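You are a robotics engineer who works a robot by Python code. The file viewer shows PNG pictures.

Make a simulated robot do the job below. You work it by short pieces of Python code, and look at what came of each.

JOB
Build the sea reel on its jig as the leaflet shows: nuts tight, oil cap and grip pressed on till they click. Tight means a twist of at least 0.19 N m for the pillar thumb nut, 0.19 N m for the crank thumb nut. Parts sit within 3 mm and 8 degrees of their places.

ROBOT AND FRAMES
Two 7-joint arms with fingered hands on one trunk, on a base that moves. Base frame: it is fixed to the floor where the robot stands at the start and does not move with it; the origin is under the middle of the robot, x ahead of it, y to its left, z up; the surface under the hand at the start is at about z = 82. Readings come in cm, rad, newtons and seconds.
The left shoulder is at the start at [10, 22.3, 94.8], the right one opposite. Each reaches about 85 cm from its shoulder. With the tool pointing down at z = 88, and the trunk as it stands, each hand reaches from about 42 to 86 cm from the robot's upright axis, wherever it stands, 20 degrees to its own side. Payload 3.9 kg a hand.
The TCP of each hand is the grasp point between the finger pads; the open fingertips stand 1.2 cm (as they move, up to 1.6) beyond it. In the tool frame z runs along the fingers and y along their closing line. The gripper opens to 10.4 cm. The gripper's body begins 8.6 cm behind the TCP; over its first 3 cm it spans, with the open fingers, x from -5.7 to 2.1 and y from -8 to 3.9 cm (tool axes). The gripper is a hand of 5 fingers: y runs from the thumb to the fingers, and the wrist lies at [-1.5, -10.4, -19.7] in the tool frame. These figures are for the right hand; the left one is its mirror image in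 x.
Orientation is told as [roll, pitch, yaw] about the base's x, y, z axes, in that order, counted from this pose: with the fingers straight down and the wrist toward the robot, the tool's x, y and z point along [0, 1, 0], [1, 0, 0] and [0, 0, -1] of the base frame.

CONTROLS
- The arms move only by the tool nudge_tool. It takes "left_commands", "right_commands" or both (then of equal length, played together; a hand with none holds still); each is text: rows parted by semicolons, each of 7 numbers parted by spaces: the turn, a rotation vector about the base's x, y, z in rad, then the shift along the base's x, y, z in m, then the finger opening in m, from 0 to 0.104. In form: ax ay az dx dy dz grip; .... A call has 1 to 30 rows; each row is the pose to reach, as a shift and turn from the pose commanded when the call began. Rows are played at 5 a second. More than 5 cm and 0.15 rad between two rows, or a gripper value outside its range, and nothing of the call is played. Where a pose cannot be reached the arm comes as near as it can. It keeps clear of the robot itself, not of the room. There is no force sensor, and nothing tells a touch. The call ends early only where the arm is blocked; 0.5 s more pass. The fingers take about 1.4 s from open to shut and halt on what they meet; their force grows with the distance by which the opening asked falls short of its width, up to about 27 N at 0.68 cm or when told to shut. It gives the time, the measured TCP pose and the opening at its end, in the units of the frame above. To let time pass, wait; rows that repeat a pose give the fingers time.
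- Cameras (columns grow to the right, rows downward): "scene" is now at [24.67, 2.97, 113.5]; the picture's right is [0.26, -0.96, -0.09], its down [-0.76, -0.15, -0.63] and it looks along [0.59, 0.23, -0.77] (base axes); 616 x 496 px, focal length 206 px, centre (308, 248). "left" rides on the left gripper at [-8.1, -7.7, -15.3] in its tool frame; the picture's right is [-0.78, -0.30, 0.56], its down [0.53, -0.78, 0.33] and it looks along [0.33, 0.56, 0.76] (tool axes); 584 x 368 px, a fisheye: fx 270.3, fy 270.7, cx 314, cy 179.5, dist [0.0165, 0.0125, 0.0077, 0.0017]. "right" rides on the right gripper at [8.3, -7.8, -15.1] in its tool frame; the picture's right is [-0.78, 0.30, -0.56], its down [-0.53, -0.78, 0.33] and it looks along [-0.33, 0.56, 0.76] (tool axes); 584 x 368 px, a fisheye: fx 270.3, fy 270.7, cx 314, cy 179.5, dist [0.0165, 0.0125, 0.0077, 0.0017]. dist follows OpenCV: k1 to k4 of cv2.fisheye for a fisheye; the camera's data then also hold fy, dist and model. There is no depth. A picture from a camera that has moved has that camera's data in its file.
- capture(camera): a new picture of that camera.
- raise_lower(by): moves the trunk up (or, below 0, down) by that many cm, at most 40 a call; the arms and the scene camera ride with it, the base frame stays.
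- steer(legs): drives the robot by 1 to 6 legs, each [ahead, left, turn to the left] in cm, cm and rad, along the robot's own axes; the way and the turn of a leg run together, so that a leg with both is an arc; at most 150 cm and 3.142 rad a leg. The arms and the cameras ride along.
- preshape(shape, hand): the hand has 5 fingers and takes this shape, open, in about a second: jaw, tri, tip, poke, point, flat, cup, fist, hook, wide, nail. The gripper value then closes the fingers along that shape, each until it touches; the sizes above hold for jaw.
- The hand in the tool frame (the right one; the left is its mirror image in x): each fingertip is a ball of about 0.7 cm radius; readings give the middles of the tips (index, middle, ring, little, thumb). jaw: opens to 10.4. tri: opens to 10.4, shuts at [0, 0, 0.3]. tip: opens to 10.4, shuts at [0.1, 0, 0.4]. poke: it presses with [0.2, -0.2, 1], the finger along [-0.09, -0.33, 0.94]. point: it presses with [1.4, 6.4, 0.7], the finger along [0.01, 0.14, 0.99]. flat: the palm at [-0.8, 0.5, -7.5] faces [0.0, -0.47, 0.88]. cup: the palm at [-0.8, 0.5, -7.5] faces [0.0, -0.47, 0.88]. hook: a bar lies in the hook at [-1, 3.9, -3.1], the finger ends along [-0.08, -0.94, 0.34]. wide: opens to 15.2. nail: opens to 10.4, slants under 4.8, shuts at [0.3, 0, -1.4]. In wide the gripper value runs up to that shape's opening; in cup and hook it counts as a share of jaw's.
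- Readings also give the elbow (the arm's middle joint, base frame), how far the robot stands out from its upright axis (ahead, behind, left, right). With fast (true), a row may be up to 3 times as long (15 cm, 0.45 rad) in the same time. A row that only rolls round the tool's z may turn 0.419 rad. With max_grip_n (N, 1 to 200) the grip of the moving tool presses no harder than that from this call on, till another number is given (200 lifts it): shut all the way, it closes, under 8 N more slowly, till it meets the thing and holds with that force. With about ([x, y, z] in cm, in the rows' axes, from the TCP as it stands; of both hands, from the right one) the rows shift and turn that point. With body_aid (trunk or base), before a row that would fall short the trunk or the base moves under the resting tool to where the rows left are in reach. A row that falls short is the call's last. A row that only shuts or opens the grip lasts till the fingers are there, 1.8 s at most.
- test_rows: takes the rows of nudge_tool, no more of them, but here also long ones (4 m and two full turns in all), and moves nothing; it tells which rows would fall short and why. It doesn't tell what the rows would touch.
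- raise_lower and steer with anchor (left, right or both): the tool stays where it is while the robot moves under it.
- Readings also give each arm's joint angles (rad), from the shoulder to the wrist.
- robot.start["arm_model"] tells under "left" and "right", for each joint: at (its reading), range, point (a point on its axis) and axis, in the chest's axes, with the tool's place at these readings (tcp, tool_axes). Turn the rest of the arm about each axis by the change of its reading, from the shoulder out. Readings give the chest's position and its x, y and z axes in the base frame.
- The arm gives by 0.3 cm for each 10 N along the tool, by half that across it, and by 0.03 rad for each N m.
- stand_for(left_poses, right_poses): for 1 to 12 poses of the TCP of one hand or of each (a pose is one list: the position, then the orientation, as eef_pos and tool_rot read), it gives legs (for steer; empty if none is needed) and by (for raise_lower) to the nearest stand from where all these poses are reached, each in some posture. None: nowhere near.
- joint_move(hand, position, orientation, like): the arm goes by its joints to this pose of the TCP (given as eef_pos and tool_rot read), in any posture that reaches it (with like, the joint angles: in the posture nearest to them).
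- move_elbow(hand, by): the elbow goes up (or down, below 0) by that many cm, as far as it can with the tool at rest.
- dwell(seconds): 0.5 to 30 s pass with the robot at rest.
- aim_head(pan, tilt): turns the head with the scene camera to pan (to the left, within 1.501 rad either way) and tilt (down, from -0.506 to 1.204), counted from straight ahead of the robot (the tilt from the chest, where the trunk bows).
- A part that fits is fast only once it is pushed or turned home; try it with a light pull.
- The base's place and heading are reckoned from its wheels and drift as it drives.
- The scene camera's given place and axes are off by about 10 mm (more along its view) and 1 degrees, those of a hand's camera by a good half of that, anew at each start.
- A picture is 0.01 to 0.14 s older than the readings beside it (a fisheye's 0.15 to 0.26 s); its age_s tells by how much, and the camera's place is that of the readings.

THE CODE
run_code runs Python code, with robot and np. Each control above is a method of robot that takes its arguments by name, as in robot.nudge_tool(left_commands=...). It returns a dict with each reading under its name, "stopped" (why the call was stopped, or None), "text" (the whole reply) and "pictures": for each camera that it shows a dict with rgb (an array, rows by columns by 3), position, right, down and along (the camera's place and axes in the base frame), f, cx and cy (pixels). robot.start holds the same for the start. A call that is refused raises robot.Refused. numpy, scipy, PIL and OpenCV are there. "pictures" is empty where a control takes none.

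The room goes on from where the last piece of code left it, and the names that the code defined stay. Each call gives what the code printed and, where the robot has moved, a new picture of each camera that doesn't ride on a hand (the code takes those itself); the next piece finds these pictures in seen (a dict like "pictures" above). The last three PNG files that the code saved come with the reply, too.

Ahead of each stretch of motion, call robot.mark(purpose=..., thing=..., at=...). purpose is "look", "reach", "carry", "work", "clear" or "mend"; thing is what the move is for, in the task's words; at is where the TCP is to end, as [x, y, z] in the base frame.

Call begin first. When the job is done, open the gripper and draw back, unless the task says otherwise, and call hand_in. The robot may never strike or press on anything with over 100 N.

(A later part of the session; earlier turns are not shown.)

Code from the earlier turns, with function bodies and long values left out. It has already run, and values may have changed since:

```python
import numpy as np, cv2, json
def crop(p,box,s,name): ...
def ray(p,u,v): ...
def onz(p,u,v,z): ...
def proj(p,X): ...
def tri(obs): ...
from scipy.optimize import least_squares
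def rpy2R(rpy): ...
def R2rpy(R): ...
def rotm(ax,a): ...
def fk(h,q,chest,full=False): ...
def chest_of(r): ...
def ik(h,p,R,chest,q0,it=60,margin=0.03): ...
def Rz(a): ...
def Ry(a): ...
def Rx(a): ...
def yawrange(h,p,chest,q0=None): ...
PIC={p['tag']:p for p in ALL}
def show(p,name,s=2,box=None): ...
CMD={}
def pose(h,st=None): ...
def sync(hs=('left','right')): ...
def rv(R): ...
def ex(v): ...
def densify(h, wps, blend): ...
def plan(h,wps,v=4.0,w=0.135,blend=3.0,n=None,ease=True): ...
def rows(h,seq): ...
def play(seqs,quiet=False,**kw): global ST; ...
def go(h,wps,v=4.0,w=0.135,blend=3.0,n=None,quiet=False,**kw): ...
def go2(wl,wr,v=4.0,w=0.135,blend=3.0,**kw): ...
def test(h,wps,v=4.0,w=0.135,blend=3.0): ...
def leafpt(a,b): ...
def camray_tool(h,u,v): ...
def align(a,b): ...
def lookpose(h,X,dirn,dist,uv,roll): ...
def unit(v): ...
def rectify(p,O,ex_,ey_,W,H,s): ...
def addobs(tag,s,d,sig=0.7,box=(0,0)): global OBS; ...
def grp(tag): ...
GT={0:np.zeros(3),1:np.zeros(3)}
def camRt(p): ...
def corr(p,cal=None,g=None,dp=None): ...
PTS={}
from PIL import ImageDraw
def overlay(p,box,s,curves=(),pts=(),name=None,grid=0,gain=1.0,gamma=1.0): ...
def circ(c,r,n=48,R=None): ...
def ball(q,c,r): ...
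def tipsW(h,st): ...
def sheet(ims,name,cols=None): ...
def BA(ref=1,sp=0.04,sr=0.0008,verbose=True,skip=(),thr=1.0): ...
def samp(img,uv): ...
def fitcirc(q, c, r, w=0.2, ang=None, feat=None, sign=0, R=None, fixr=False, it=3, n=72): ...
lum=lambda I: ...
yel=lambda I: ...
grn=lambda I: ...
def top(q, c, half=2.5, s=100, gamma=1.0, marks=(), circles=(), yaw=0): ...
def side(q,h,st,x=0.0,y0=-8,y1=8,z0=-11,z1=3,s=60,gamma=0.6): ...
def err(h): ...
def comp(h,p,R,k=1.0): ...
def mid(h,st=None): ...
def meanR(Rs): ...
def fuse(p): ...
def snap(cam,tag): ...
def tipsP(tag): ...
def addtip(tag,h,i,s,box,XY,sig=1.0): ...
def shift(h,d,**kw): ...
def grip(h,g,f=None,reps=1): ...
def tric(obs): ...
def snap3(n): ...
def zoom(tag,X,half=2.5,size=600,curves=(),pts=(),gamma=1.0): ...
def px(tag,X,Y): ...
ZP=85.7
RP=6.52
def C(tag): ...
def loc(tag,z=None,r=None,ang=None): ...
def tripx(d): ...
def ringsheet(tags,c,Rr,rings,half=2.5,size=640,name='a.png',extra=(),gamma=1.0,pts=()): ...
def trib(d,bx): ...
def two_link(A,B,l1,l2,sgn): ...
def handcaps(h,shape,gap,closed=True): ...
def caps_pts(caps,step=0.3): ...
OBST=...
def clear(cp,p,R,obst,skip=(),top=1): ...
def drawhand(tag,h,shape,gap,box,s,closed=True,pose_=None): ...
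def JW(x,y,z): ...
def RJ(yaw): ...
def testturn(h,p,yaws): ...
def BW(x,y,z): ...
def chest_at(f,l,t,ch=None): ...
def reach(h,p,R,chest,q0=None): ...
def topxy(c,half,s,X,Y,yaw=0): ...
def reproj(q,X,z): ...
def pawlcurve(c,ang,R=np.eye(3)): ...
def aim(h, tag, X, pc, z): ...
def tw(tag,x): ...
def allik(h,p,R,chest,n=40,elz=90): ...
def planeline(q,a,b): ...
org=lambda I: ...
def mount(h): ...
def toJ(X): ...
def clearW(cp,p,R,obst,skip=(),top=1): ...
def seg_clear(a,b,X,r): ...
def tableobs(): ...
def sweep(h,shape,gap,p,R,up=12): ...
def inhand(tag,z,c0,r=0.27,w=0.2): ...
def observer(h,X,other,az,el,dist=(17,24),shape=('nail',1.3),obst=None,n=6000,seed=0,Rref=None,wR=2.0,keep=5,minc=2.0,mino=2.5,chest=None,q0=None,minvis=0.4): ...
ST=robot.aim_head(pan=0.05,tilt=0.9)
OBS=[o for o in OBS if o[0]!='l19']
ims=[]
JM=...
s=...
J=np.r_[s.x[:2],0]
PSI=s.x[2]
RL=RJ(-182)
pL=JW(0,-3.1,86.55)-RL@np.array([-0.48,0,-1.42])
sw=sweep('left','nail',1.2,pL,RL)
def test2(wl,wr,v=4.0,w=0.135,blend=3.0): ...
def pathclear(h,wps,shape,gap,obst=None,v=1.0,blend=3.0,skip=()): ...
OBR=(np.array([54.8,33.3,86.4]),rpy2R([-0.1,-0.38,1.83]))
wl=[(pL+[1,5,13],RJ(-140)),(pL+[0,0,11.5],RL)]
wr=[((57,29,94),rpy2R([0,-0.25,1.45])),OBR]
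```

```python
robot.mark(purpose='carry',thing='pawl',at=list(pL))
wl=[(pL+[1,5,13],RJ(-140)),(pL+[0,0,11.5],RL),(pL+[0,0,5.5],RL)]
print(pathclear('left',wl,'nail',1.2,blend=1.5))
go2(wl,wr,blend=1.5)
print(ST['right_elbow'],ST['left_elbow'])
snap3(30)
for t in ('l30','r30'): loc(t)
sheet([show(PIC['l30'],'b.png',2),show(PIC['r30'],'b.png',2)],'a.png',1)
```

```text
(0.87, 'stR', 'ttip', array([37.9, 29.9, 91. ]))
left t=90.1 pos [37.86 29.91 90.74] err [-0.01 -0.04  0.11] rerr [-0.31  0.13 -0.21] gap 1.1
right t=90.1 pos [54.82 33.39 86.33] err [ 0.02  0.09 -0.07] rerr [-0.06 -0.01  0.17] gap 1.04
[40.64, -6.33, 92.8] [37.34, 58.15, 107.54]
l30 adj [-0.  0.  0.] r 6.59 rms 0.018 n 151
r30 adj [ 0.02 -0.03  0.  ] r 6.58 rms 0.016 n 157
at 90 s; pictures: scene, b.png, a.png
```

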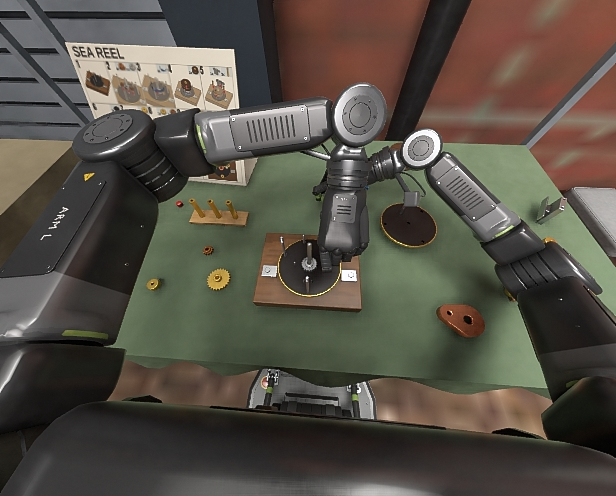

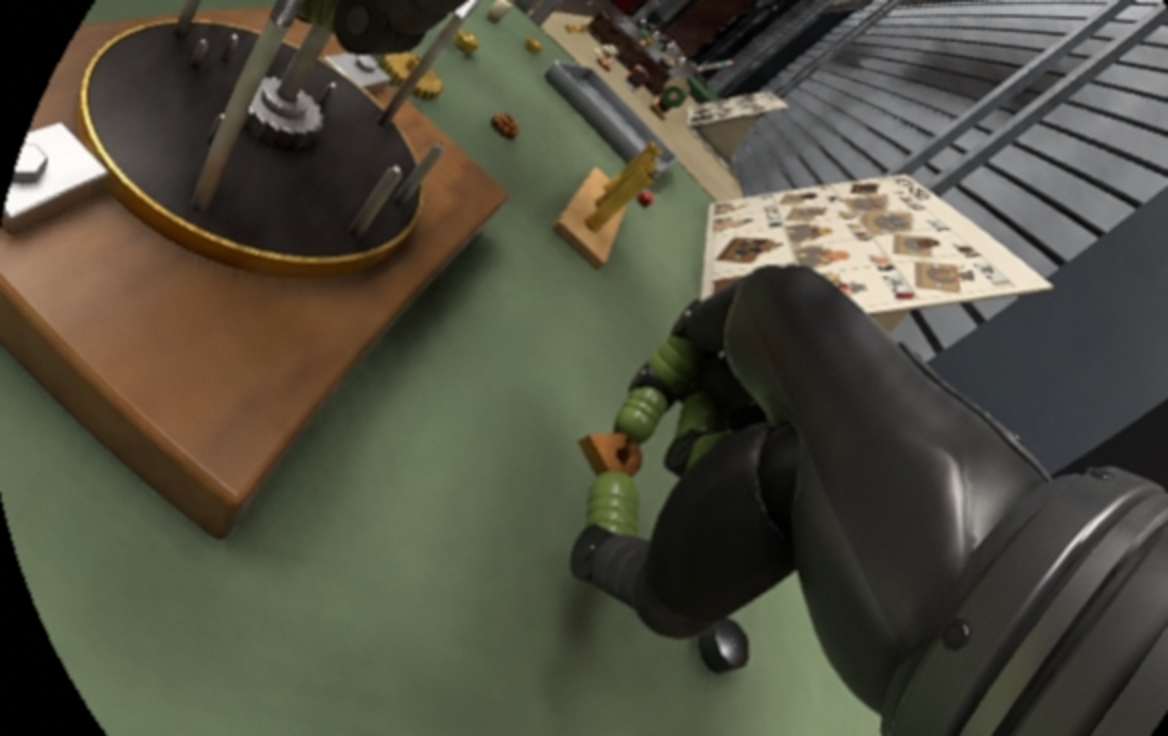

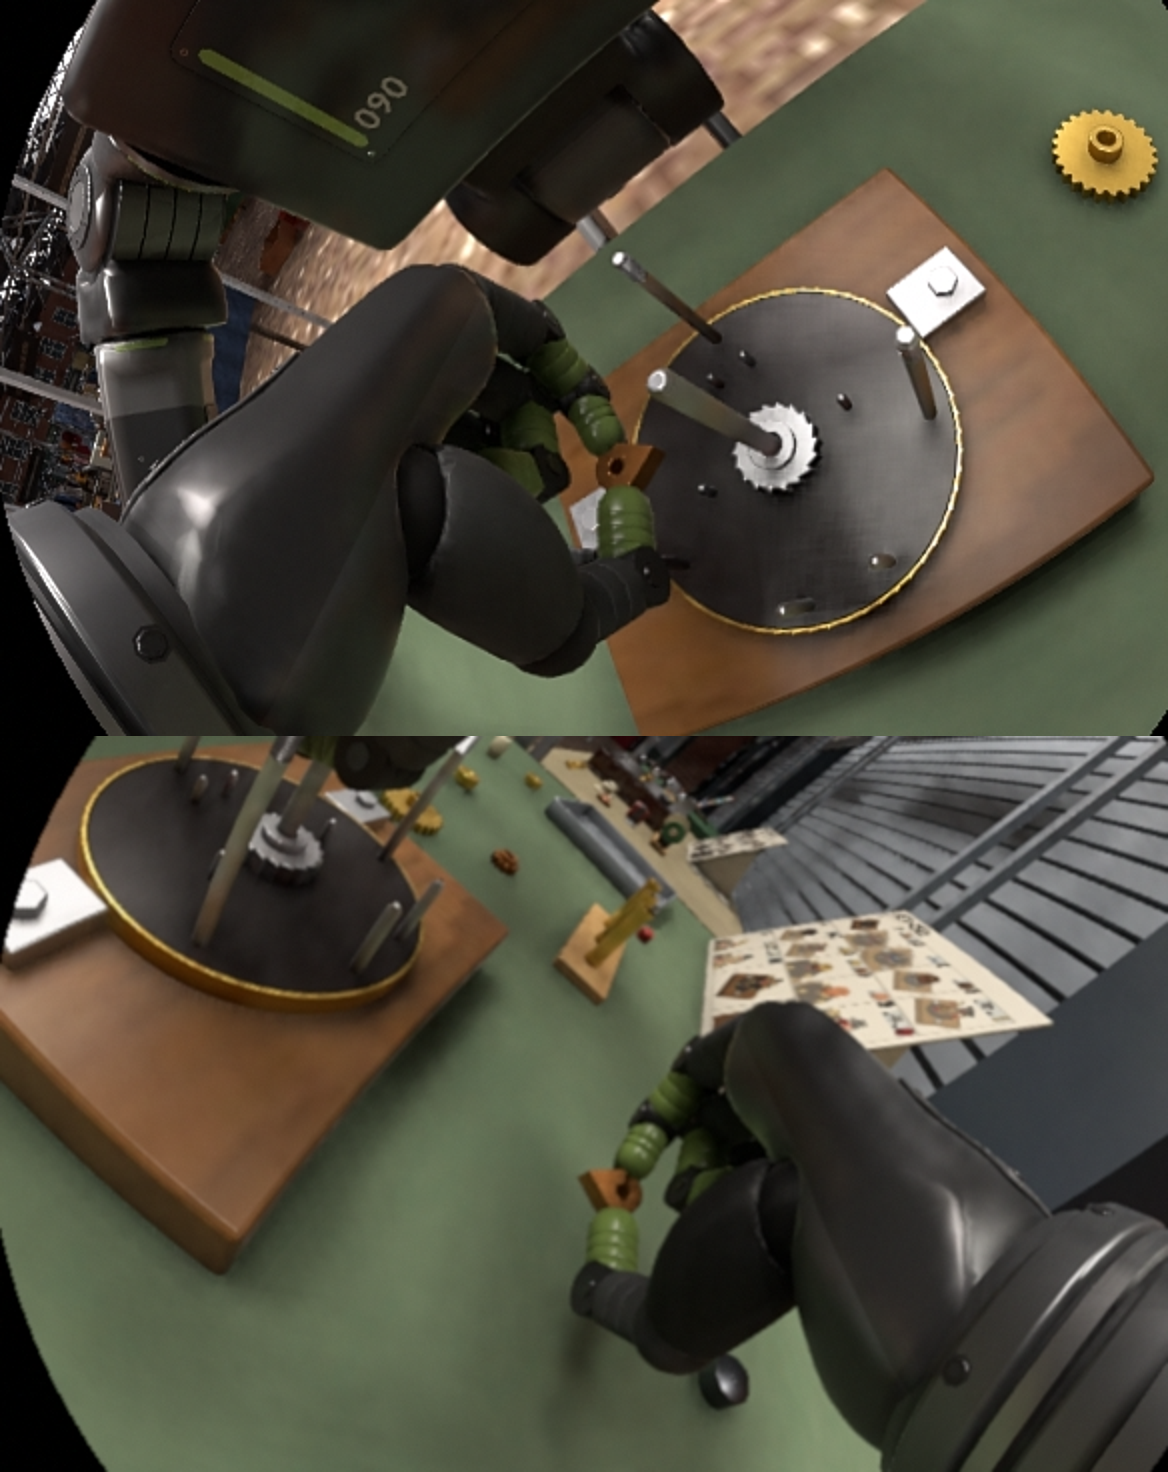

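```python
a=zoom('r30',tw('r30',[0.3,0,-1.45]),2,600,curves=[(pawlcurve(tw('r30',[0.29,-0.09,-1.45]),0,PIC['r30']['tool'][1]@np.diag([1,-1,-1.])@Rz(np.radians(-5))),'cyan')],gamma=0.7)
b=zoom('r29',tw('r29',[0.3,0,-1.45]),2,600,curves=[(pawlcurve(tw('r29',[0.29,-0.09,-1.45]),0,PIC['r29']['tool'][1]@np.diag([1,-1,-1.])@Rz(np.radians(-5))),'cyan')],gamma=0.7)
sheet([b,a],'b.png')
print(inhand('l30',-1.42,[-0.5,0]))
go('left',[(pL+[0,0,1.5],)],v=1.5)
snap3(31)
for t in ('l31','r31'): loc(t)
hl=inhand('l31',-1.42,[-0.5,0])[0]; X=tw('l31',hl); print(hl,toJ(X))
pin=[(np.array([JW(0,-3.1,85.7),JW(0,-3.1,86.72)]),'red')]
sheet([zoom(t,X-[0,0,.6],2.2,800,curves=[(pawlcurve(X,PSI+np.pi/2),'cyan'),(pawlcurve(X-[0,0,.7],PSI+np.pi/2),'yellow')]+pin,gamma=0.7) for t in ('l31','r31')],'a.png')
```

```text
(array([-0.49, -0.01, -1.42]), np.float64(0.24092500046299448), np.float64(0.008345332671868527))
left t=91.3 pos [37.95 29.81 86.59] err [ 0.08 -0.14 -0.04] rerr [-0.31  0.13 -0.21] gap 1.1
l31 adj [-0.09 -0.05  0.  ] r 6.52 rms 0.018 n 144
r31 adj [-0.12 -0.05  0.  ] r 6.54 rms 0.013 n 129
[-0.49 -0.01 -1.42] [[-0.04 -3.28 88.04]]
at 91 s; pictures: scene, b.png, a.png
```

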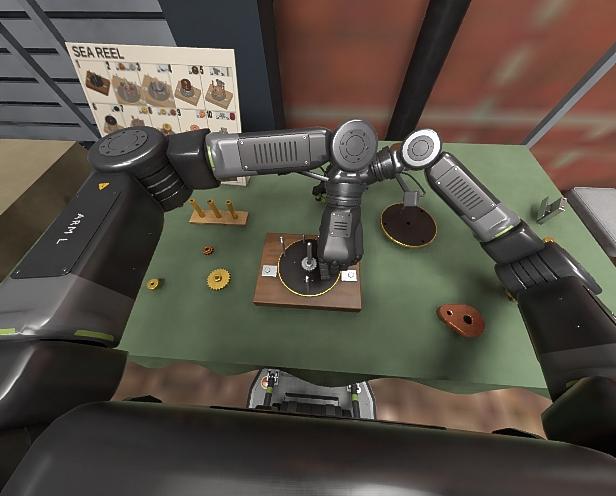

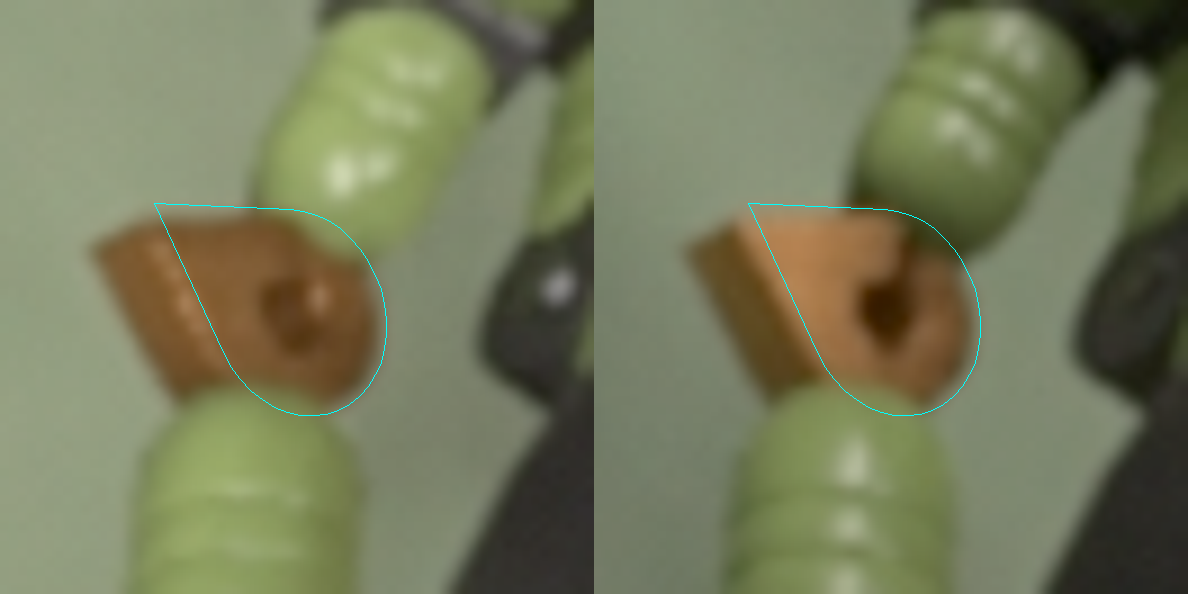

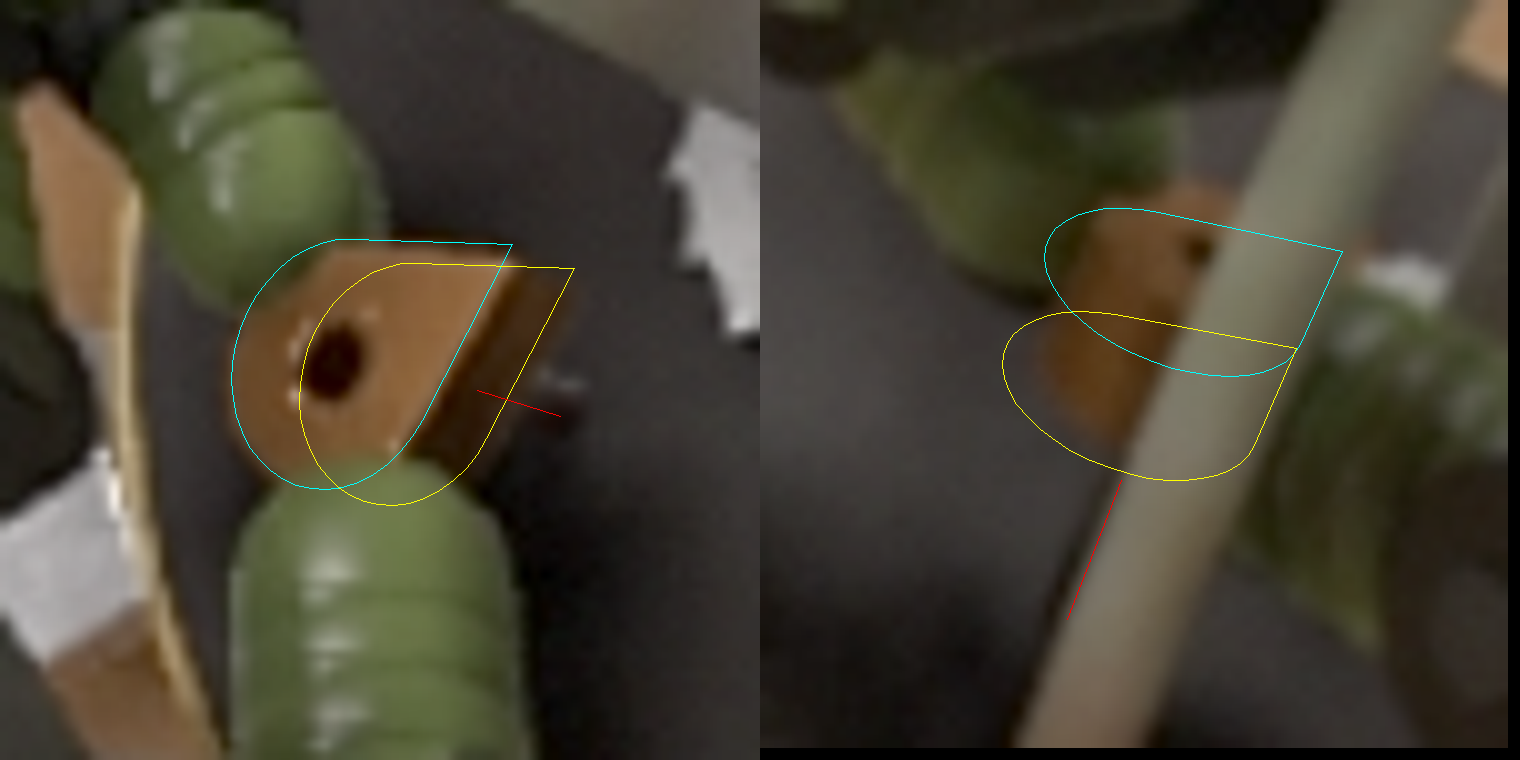

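```python
def pinsil(tag,x,y,r,z0,z1):
    q=C(tag); c=JW(x,y,0); d=unit(np.r_[(c-q['position'])[:2],0]); n=np.array([-d[1],d[0],0])
    return np.array([c+n*r+[0,0,z0],c+n*r+[0,0,z1],c-n*r+[0,0,z1],c-n*r+[0,0,z0]])
PINS=dict(sp=(0,0,.4,86.9,94.3),stL=(1.984,5.45,.25,85.7,92.8),stR=(1.984,-5.45,.25,85.7,92.8),stF=(-5.8,0,.25,85.7,92.8),fL=(5.58,1.6,.2,85.7,88.5),fR=(5.58,-1.6,.2,85.7,88.5),pwL=(0,3.1,.2,85.7,86.65),pwR=(0,-3.1,.2,85.7,86.65),sgL=(-3.8,.8,.2,85.7,86.65),sgR=(-3.8,-.8,.2,85.7,86.65))
def jigcurves(tag,names=None): return [(pinsil(tag,*v),'red') for k,v in PINS.items() if names is None or k in names]+[(circ(J+[0,0,ZP],RP,90),'red')]
hl=inhand('l31',-1.66,[-0.6,-0.1])[0]; X=tw('l31',hl); print(hl,toJ(X))
a_=PSI+np.radians(87)
sheet([zoom(t,X-[0,0,.6],4.5,950,curves=[(pawlcurve(X,a_),'cyan'),(pawlcurve(X-[0,0,.75],a_),'yellow'),(circ(X,0.25),'cyan')]+jigcurves(t),gamma=0.6) for t in ('l31','r31')],'a.png')
```

```text
[-0.62 -0.13 -1.66] [[ 0.09 -3.15 88.28]]
at 91 s; pictures: a.png
```

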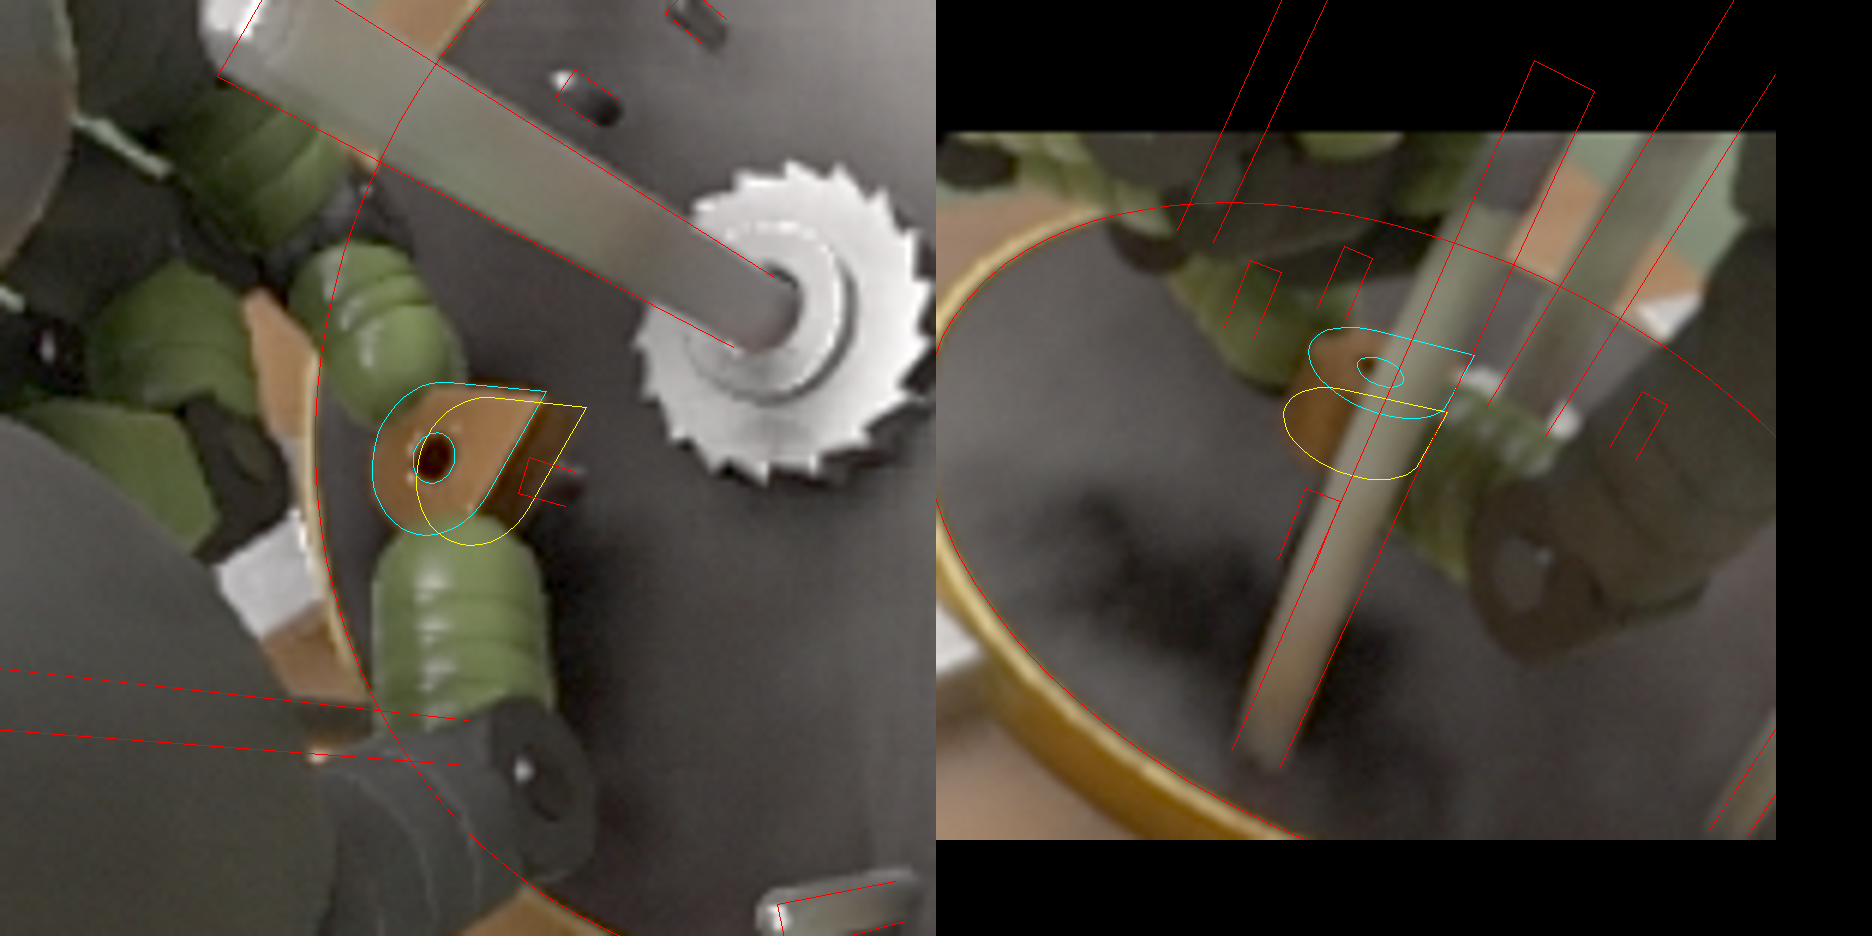

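```python
def dJ(x,y,z): return Rz(PSI)@np.array([x,y,z],float)
c0=CMD['left'][0].copy(); d=dJ(-0.06,0.08,0)
go('left',[(c0+d+[0,0,-0.45],),(c0+d+[0,0,-1.15],)],v=0.4,blend=0)
snap3(32)
for t in ('l32','r32'): loc(t)
hl=inhand('l32',-1.6,[-0.6,-0.1])[0]; X=tw('l32',hl); print(hl,toJ(X))
sheet([zoom(t,X-[0,0,.6],2.2,800,curves=[(pawlcurve(X,a_),'cyan'),(pawlcurve(X-[0,0,.75],a_),'yellow')]+jigcurves(t,['pwR','stR','sp']),gamma=0.6) for t in ('l32','r32')],'a.png')
```

```text
left t=92.7 pos [37.81 29.92 85.58] err [ 0.01 -0.1   0.1 ] rerr [-0.43  0.18 -0.15] gap 1.08
l32 adj [-0.04 -0.02  0.  ] r 6.59 rms 0.017 n 134
r32 adj [-0.11 -0.05  0.  ] r 6.54 rms 0.015 n 121
[-0.57 -0.09 -1.6 ] [[ 0.05 -3.09 87.16]]
at 93 s; pictures: scene, a.png
```

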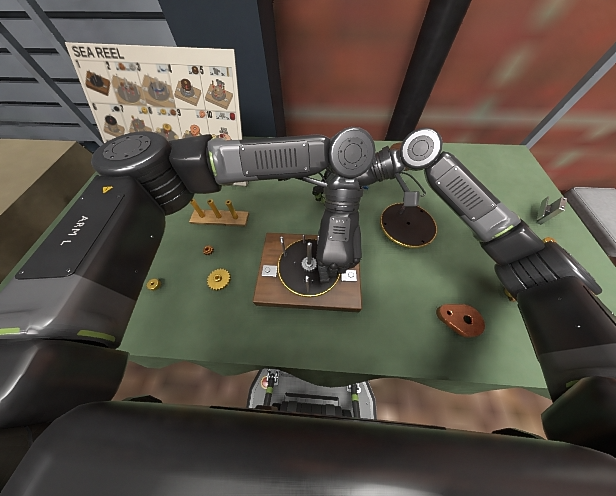

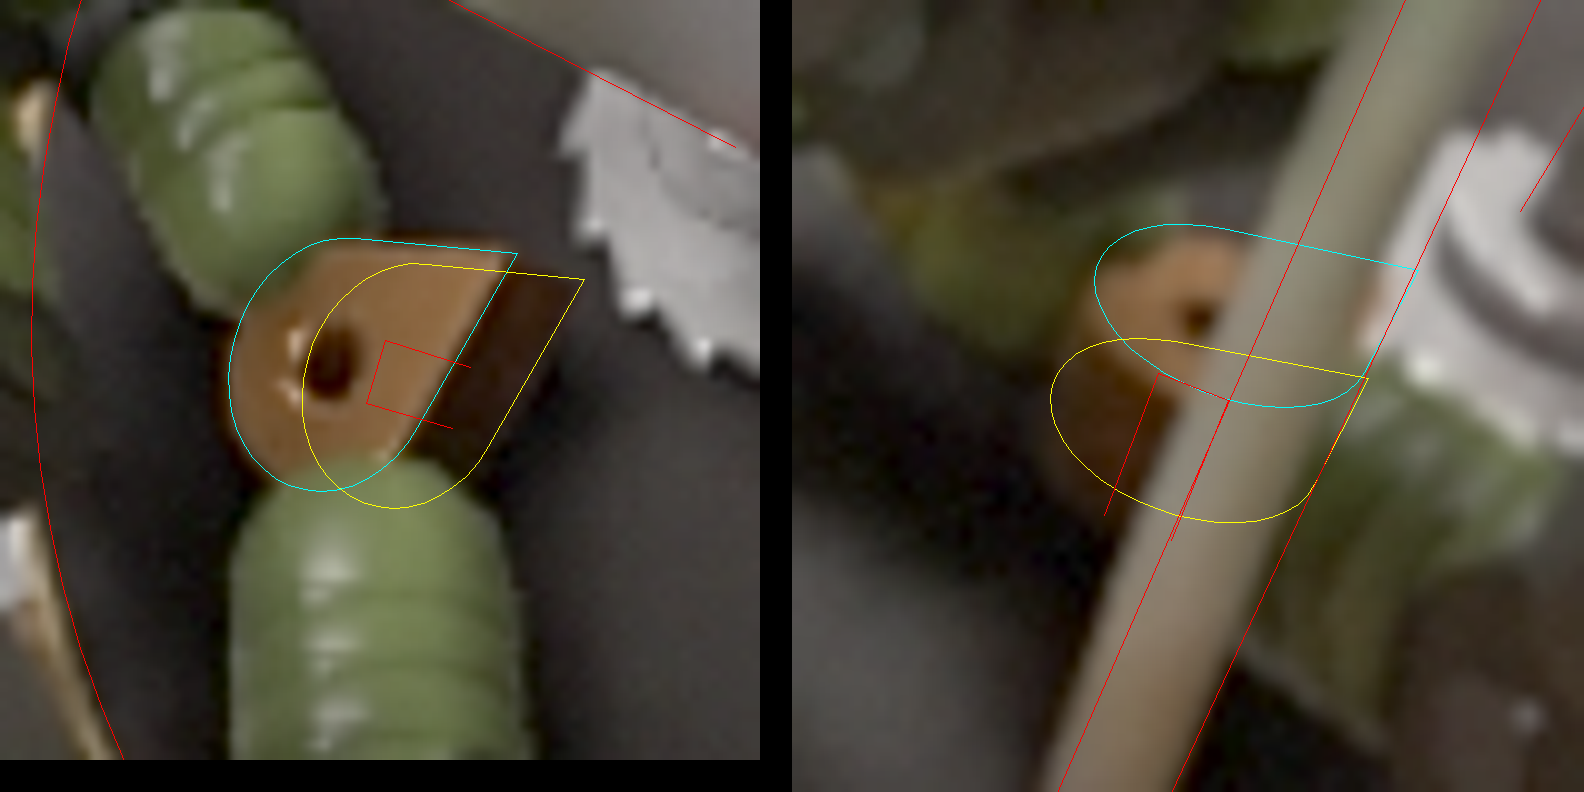

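```python
ims=[]
for t in ('r30','r31','r32'):
    q=C(t); print(t,q['position'],PIC[t]['st']['chest position'])
    ims.append(overlay(q,(30,0,240,145),4,[(proj(q,c),col) for c,col in jigcurves(t)],gamma=0.6))
d=np.abs(PIC['r30']['rgb'].astype(int)-PIC['r32']['rgb'].astype(int)).astype(np.uint8)
ims.append(overlay(dict(rgb=d),(30,0,240,145),4,gain=3))
sheet(ims,'a.png',2)
```

```text
r30 [49.1  18.96 97.23] [5.98, 25.67, 107.26]
r31 [48.98 19.06 97.2 ] [5.99, 25.68, 107.24]
r32 [48.98 19.06 97.19] [5.99, 25.68, 107.24]
at 93 s; pictures: a.png
```

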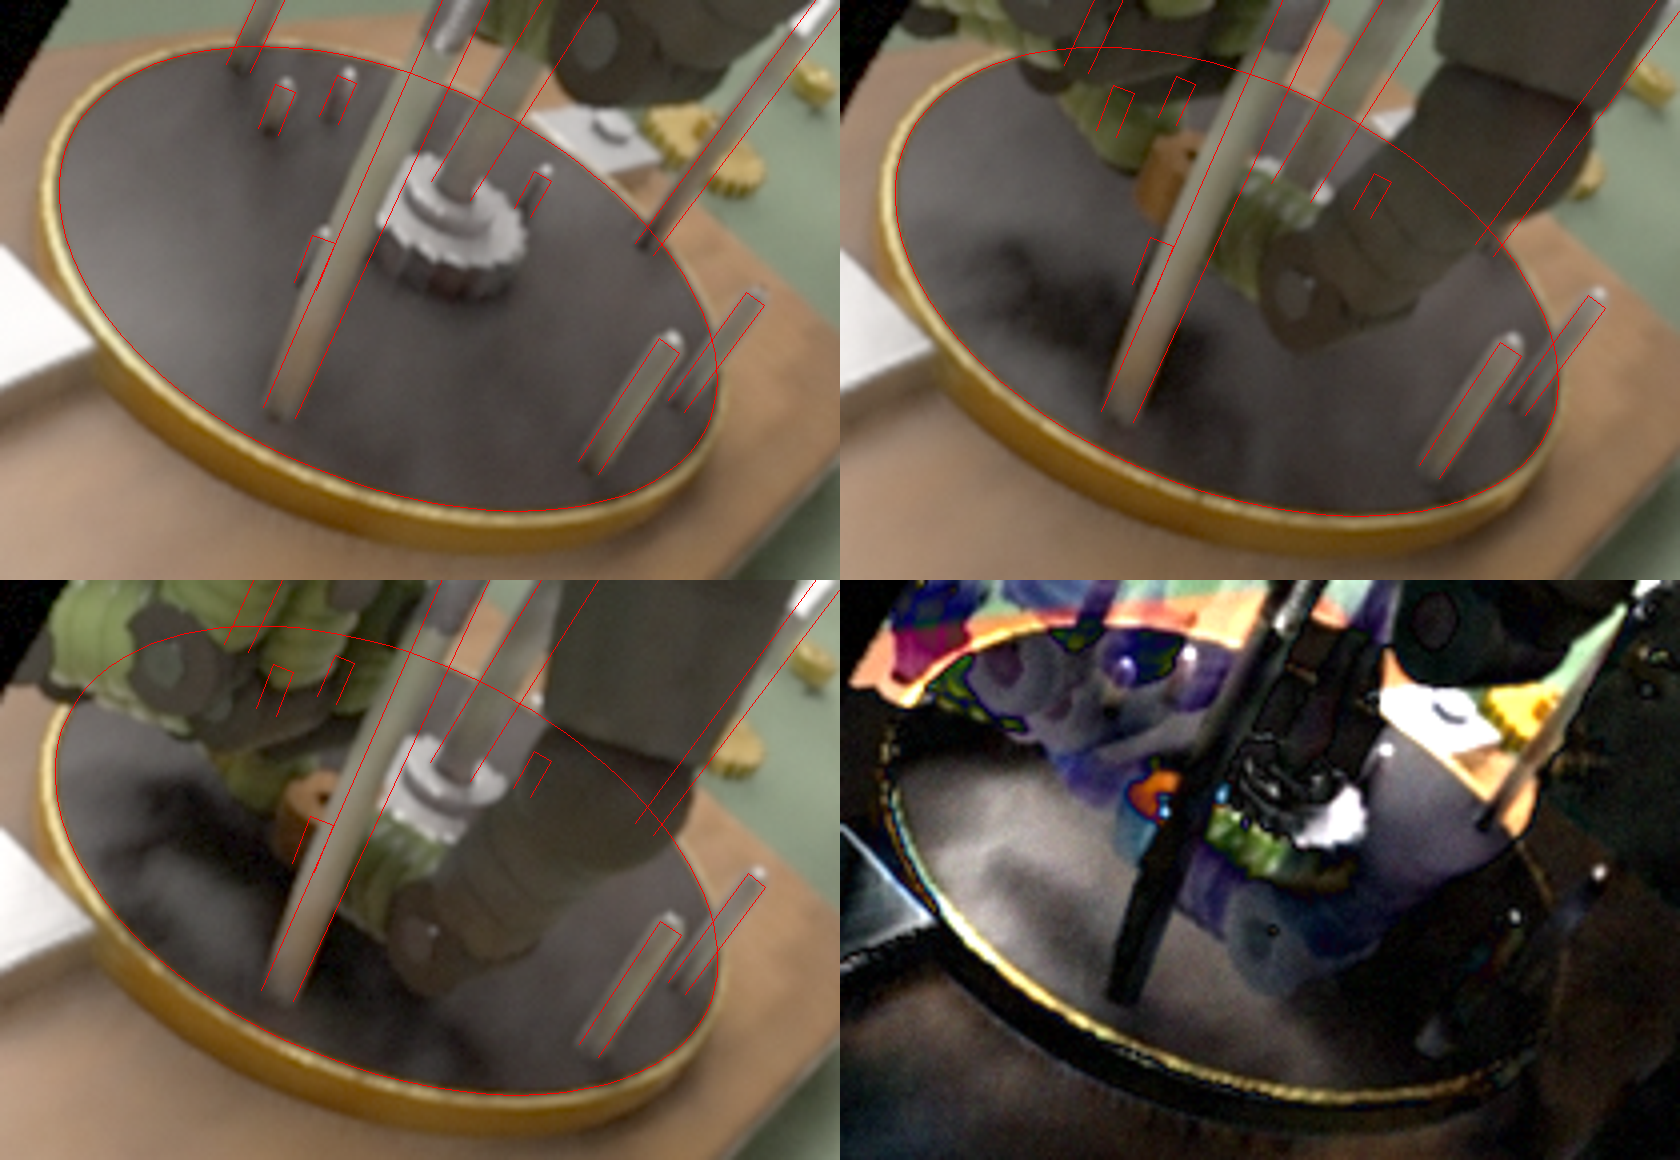

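```python
shift('left',dJ(0,0,-0.55),v=0.3)
snap3(33)
for t in ('l33','r33'): loc(t)
hl=inhand('l33',-1.6,[-0.6,-0.1])[0]; X=tw('l33',hl); print(hl,toJ(X))
X0=JW(0,-3.1,86.5)
sheet([zoom(t,X0,2.2,800,curves=[(pawlcurve(X0,PSI+np.pi/2),'cyan')],gamma=0.6) for t in ('l33','r33')],'a.png')
```

```text
left t=93.2 pos [37.81 29.79 85.05] err [ 0.01 -0.23  0.12] rerr [-0.43  0.18 -0.15] gap 1.09
l33 adj [-0.18 -0.05  0.  ] r 6.50 rms 0.021 n 127
r33 adj [-0.12 -0.05  0.  ] r 6.54 rms 0.016 n 120
[-0.59 -0.09 -1.6 ] [[-0.06 -3.15 86.69]]
at 93 s; pictures: scene, a.png
```

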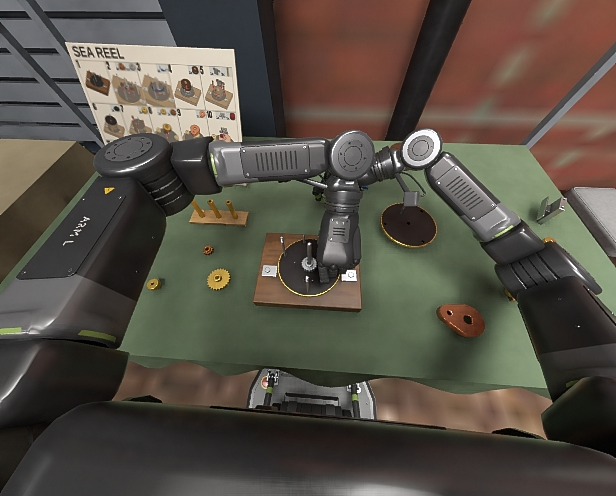

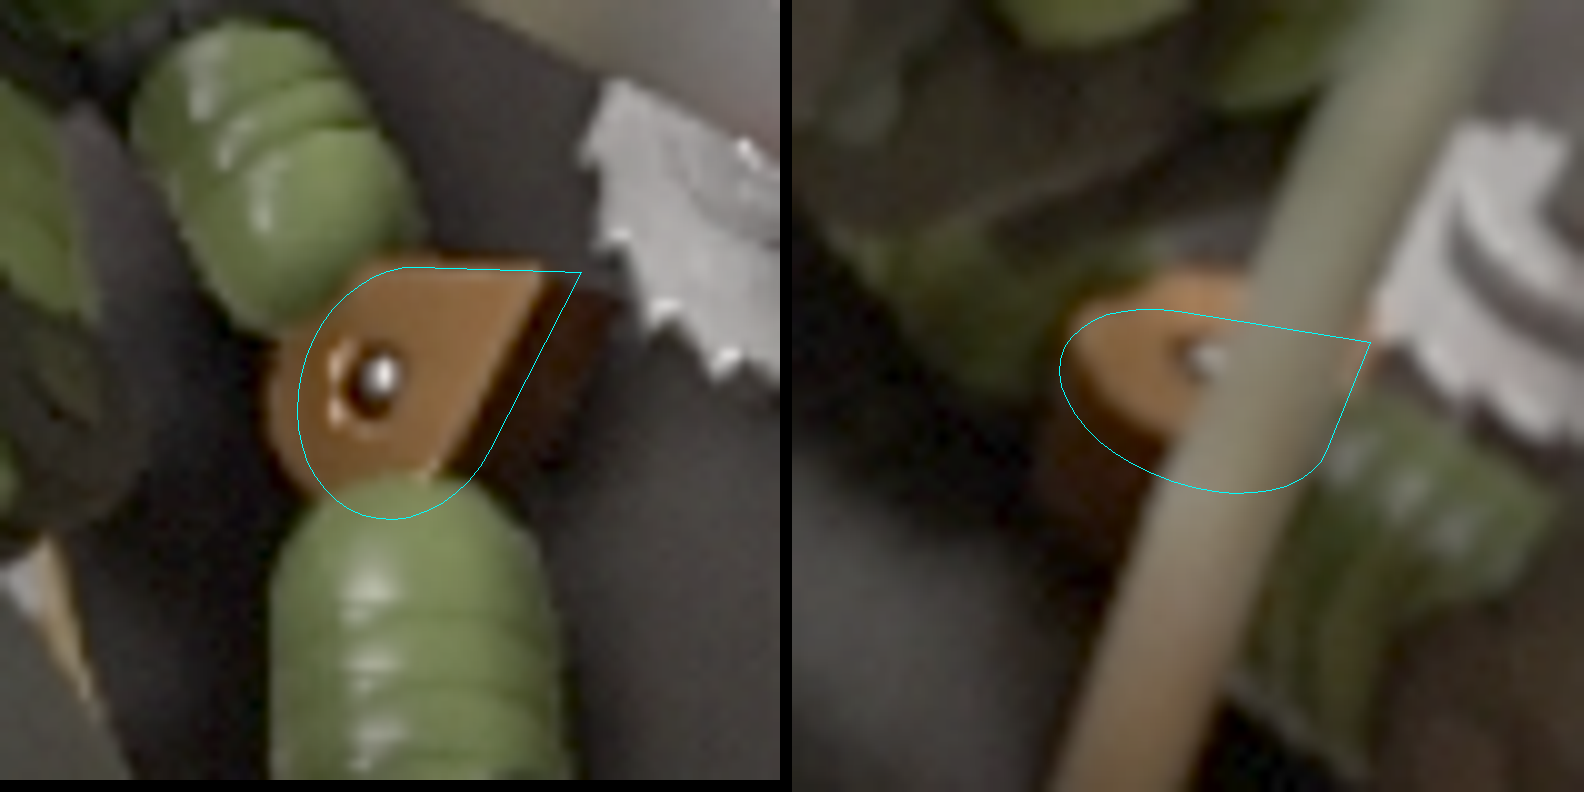

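```python
robot.mark(purpose='clear',thing='pawl',at=list(CMD['left'][0]+[0,0,11]))
grip('left',2.5)
shift('left',[0,0,2.0],v=1.0)
snap3(34)
for t in ('l34','r34'): loc(t)
sheet([zoom(t,X0,2.2,800,curves=[(pawlcurve(X0,PSI+np.pi/2),'cyan')],gamma=0.6) for t in ('l34','r34')],'a.png')
```

```text
left t=94.9 pos [37.87 29.86 84.99] err [ 0.07 -0.16  0.06] rerr [-0.32  0.25 -0.26] gap 2.55
tips [-0.33, 1.76, -1.53] [-0.21, -1.7, -1.6]
left t=95.8 pos [37.82 29.9  86.92] err [ 0.02 -0.12 -0.01] rerr [-0.37  0.18 -0.09] gap 2.56
l34 adj [0.16 0.11 0.  ] r 6.70 rms 0.018 n 139
r34 adj [-0.18  0.1   0.  ] r 6.53 rms 0.016 n 125
at 96 s; pictures: scene, a.png
```

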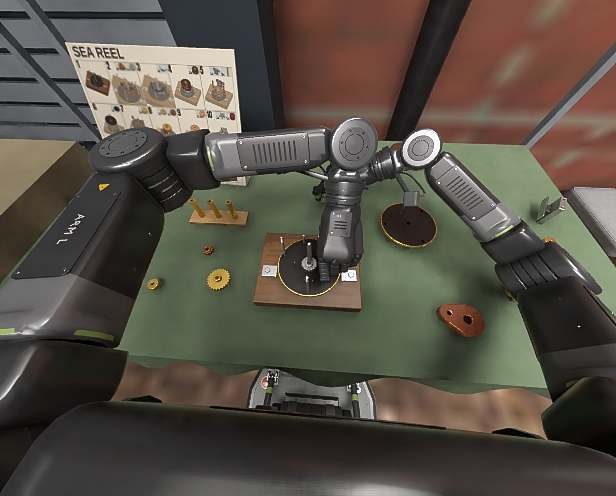

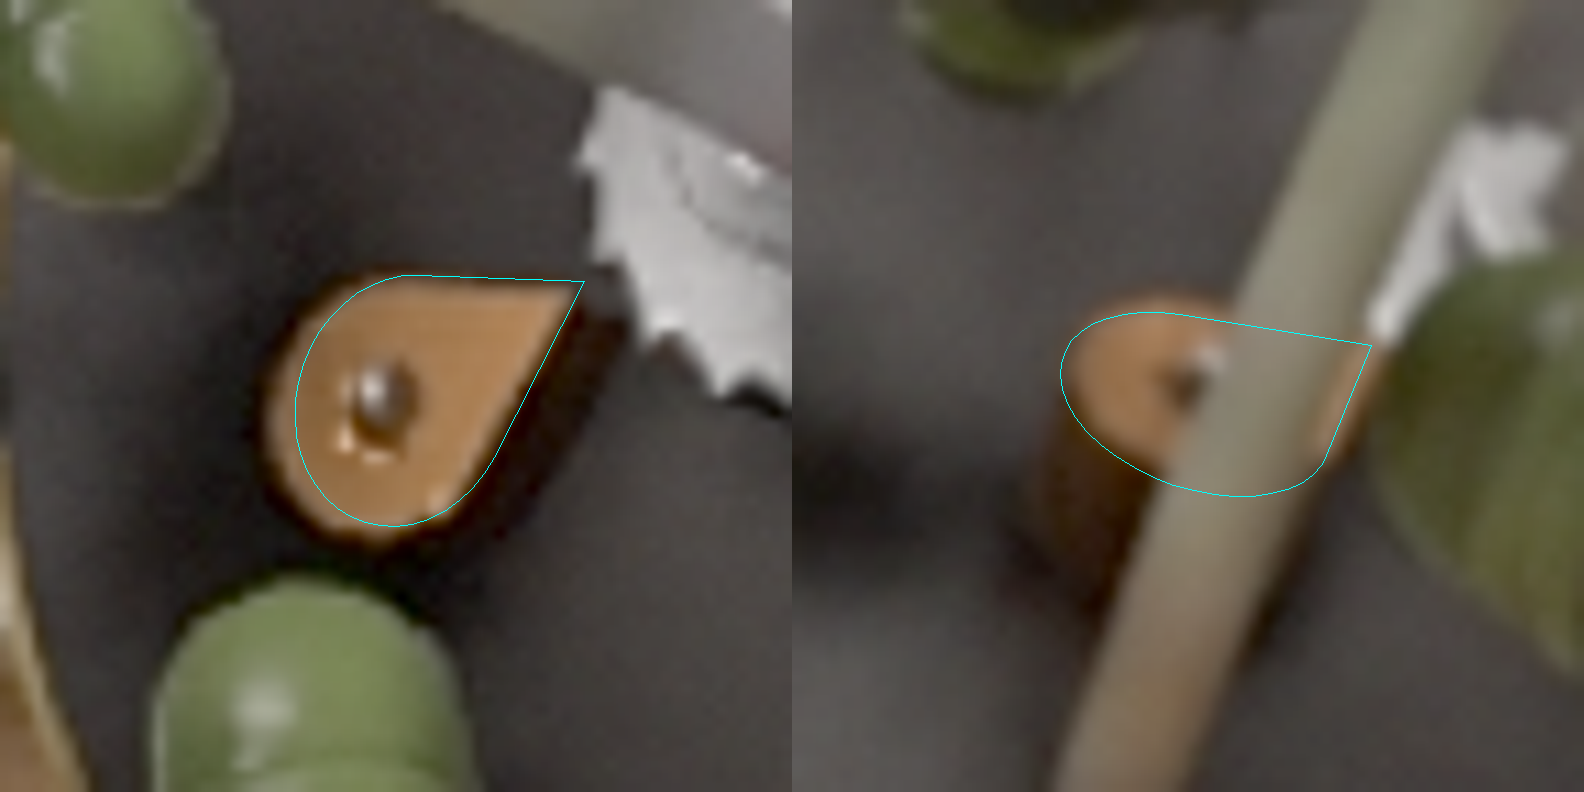

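```python
allj='sp stL stR stF fL fR pwL pwR sgL sgR jFL jFR jBL jBR cL1 cL2 cL3 cR1 cR2 cR3 gear pin p1 p2 p3 rkFR rkBR rkFL lBR lTR lTL lback'.split()
def patches(tag,names,hp=8,s=12,gamma=0.65,name='a.png',cols=8):
    q=corr(PIC[tag],g=GT.get(grp(tag))); ims=[]; H_,W_=q['rgb'].shape[:2]; PB[tag]={}
    for n in names:
        u,v=proj(q,PTS[n])[0]
        if not(3<u<W_-3 and 3<v<H_-3): continue
        b=(int(round(u))-hp,int(round(v))-hp,int(round(u))+hp,int(round(v))+hp)
        im=overlay(q,b,s,gamma=gamma); d=ImageDraw.Draw(im); x,y=(u+.5-b[0])*s,(v+.5-b[1])*s
        d.line([x,0,x,14],fill='red'); d.line([0,y,14,y],fill='red'); d.text((16,2),n,fill='yellow'); 
        PB[tag][n]=(len(ims)%cols*2*hp*s,len(ims)//cols*2*hp*s,b,s); ims.append(im)
    sheet(ims,name,cols)
PB={}
def addpatch(tag,d,sig=0.3):
    for n,(X,Y) in d.items():
        ox,oy,b,s=PB[tag][n]; addobs(tag,s,{n:(X-ox,Y-oy)},sig,b[:2])
patches('r30',allj,name='a.png'); patches('l30',allj,name='b.png')
```

```text
at 96 s; pictures: a.png, b.png
```

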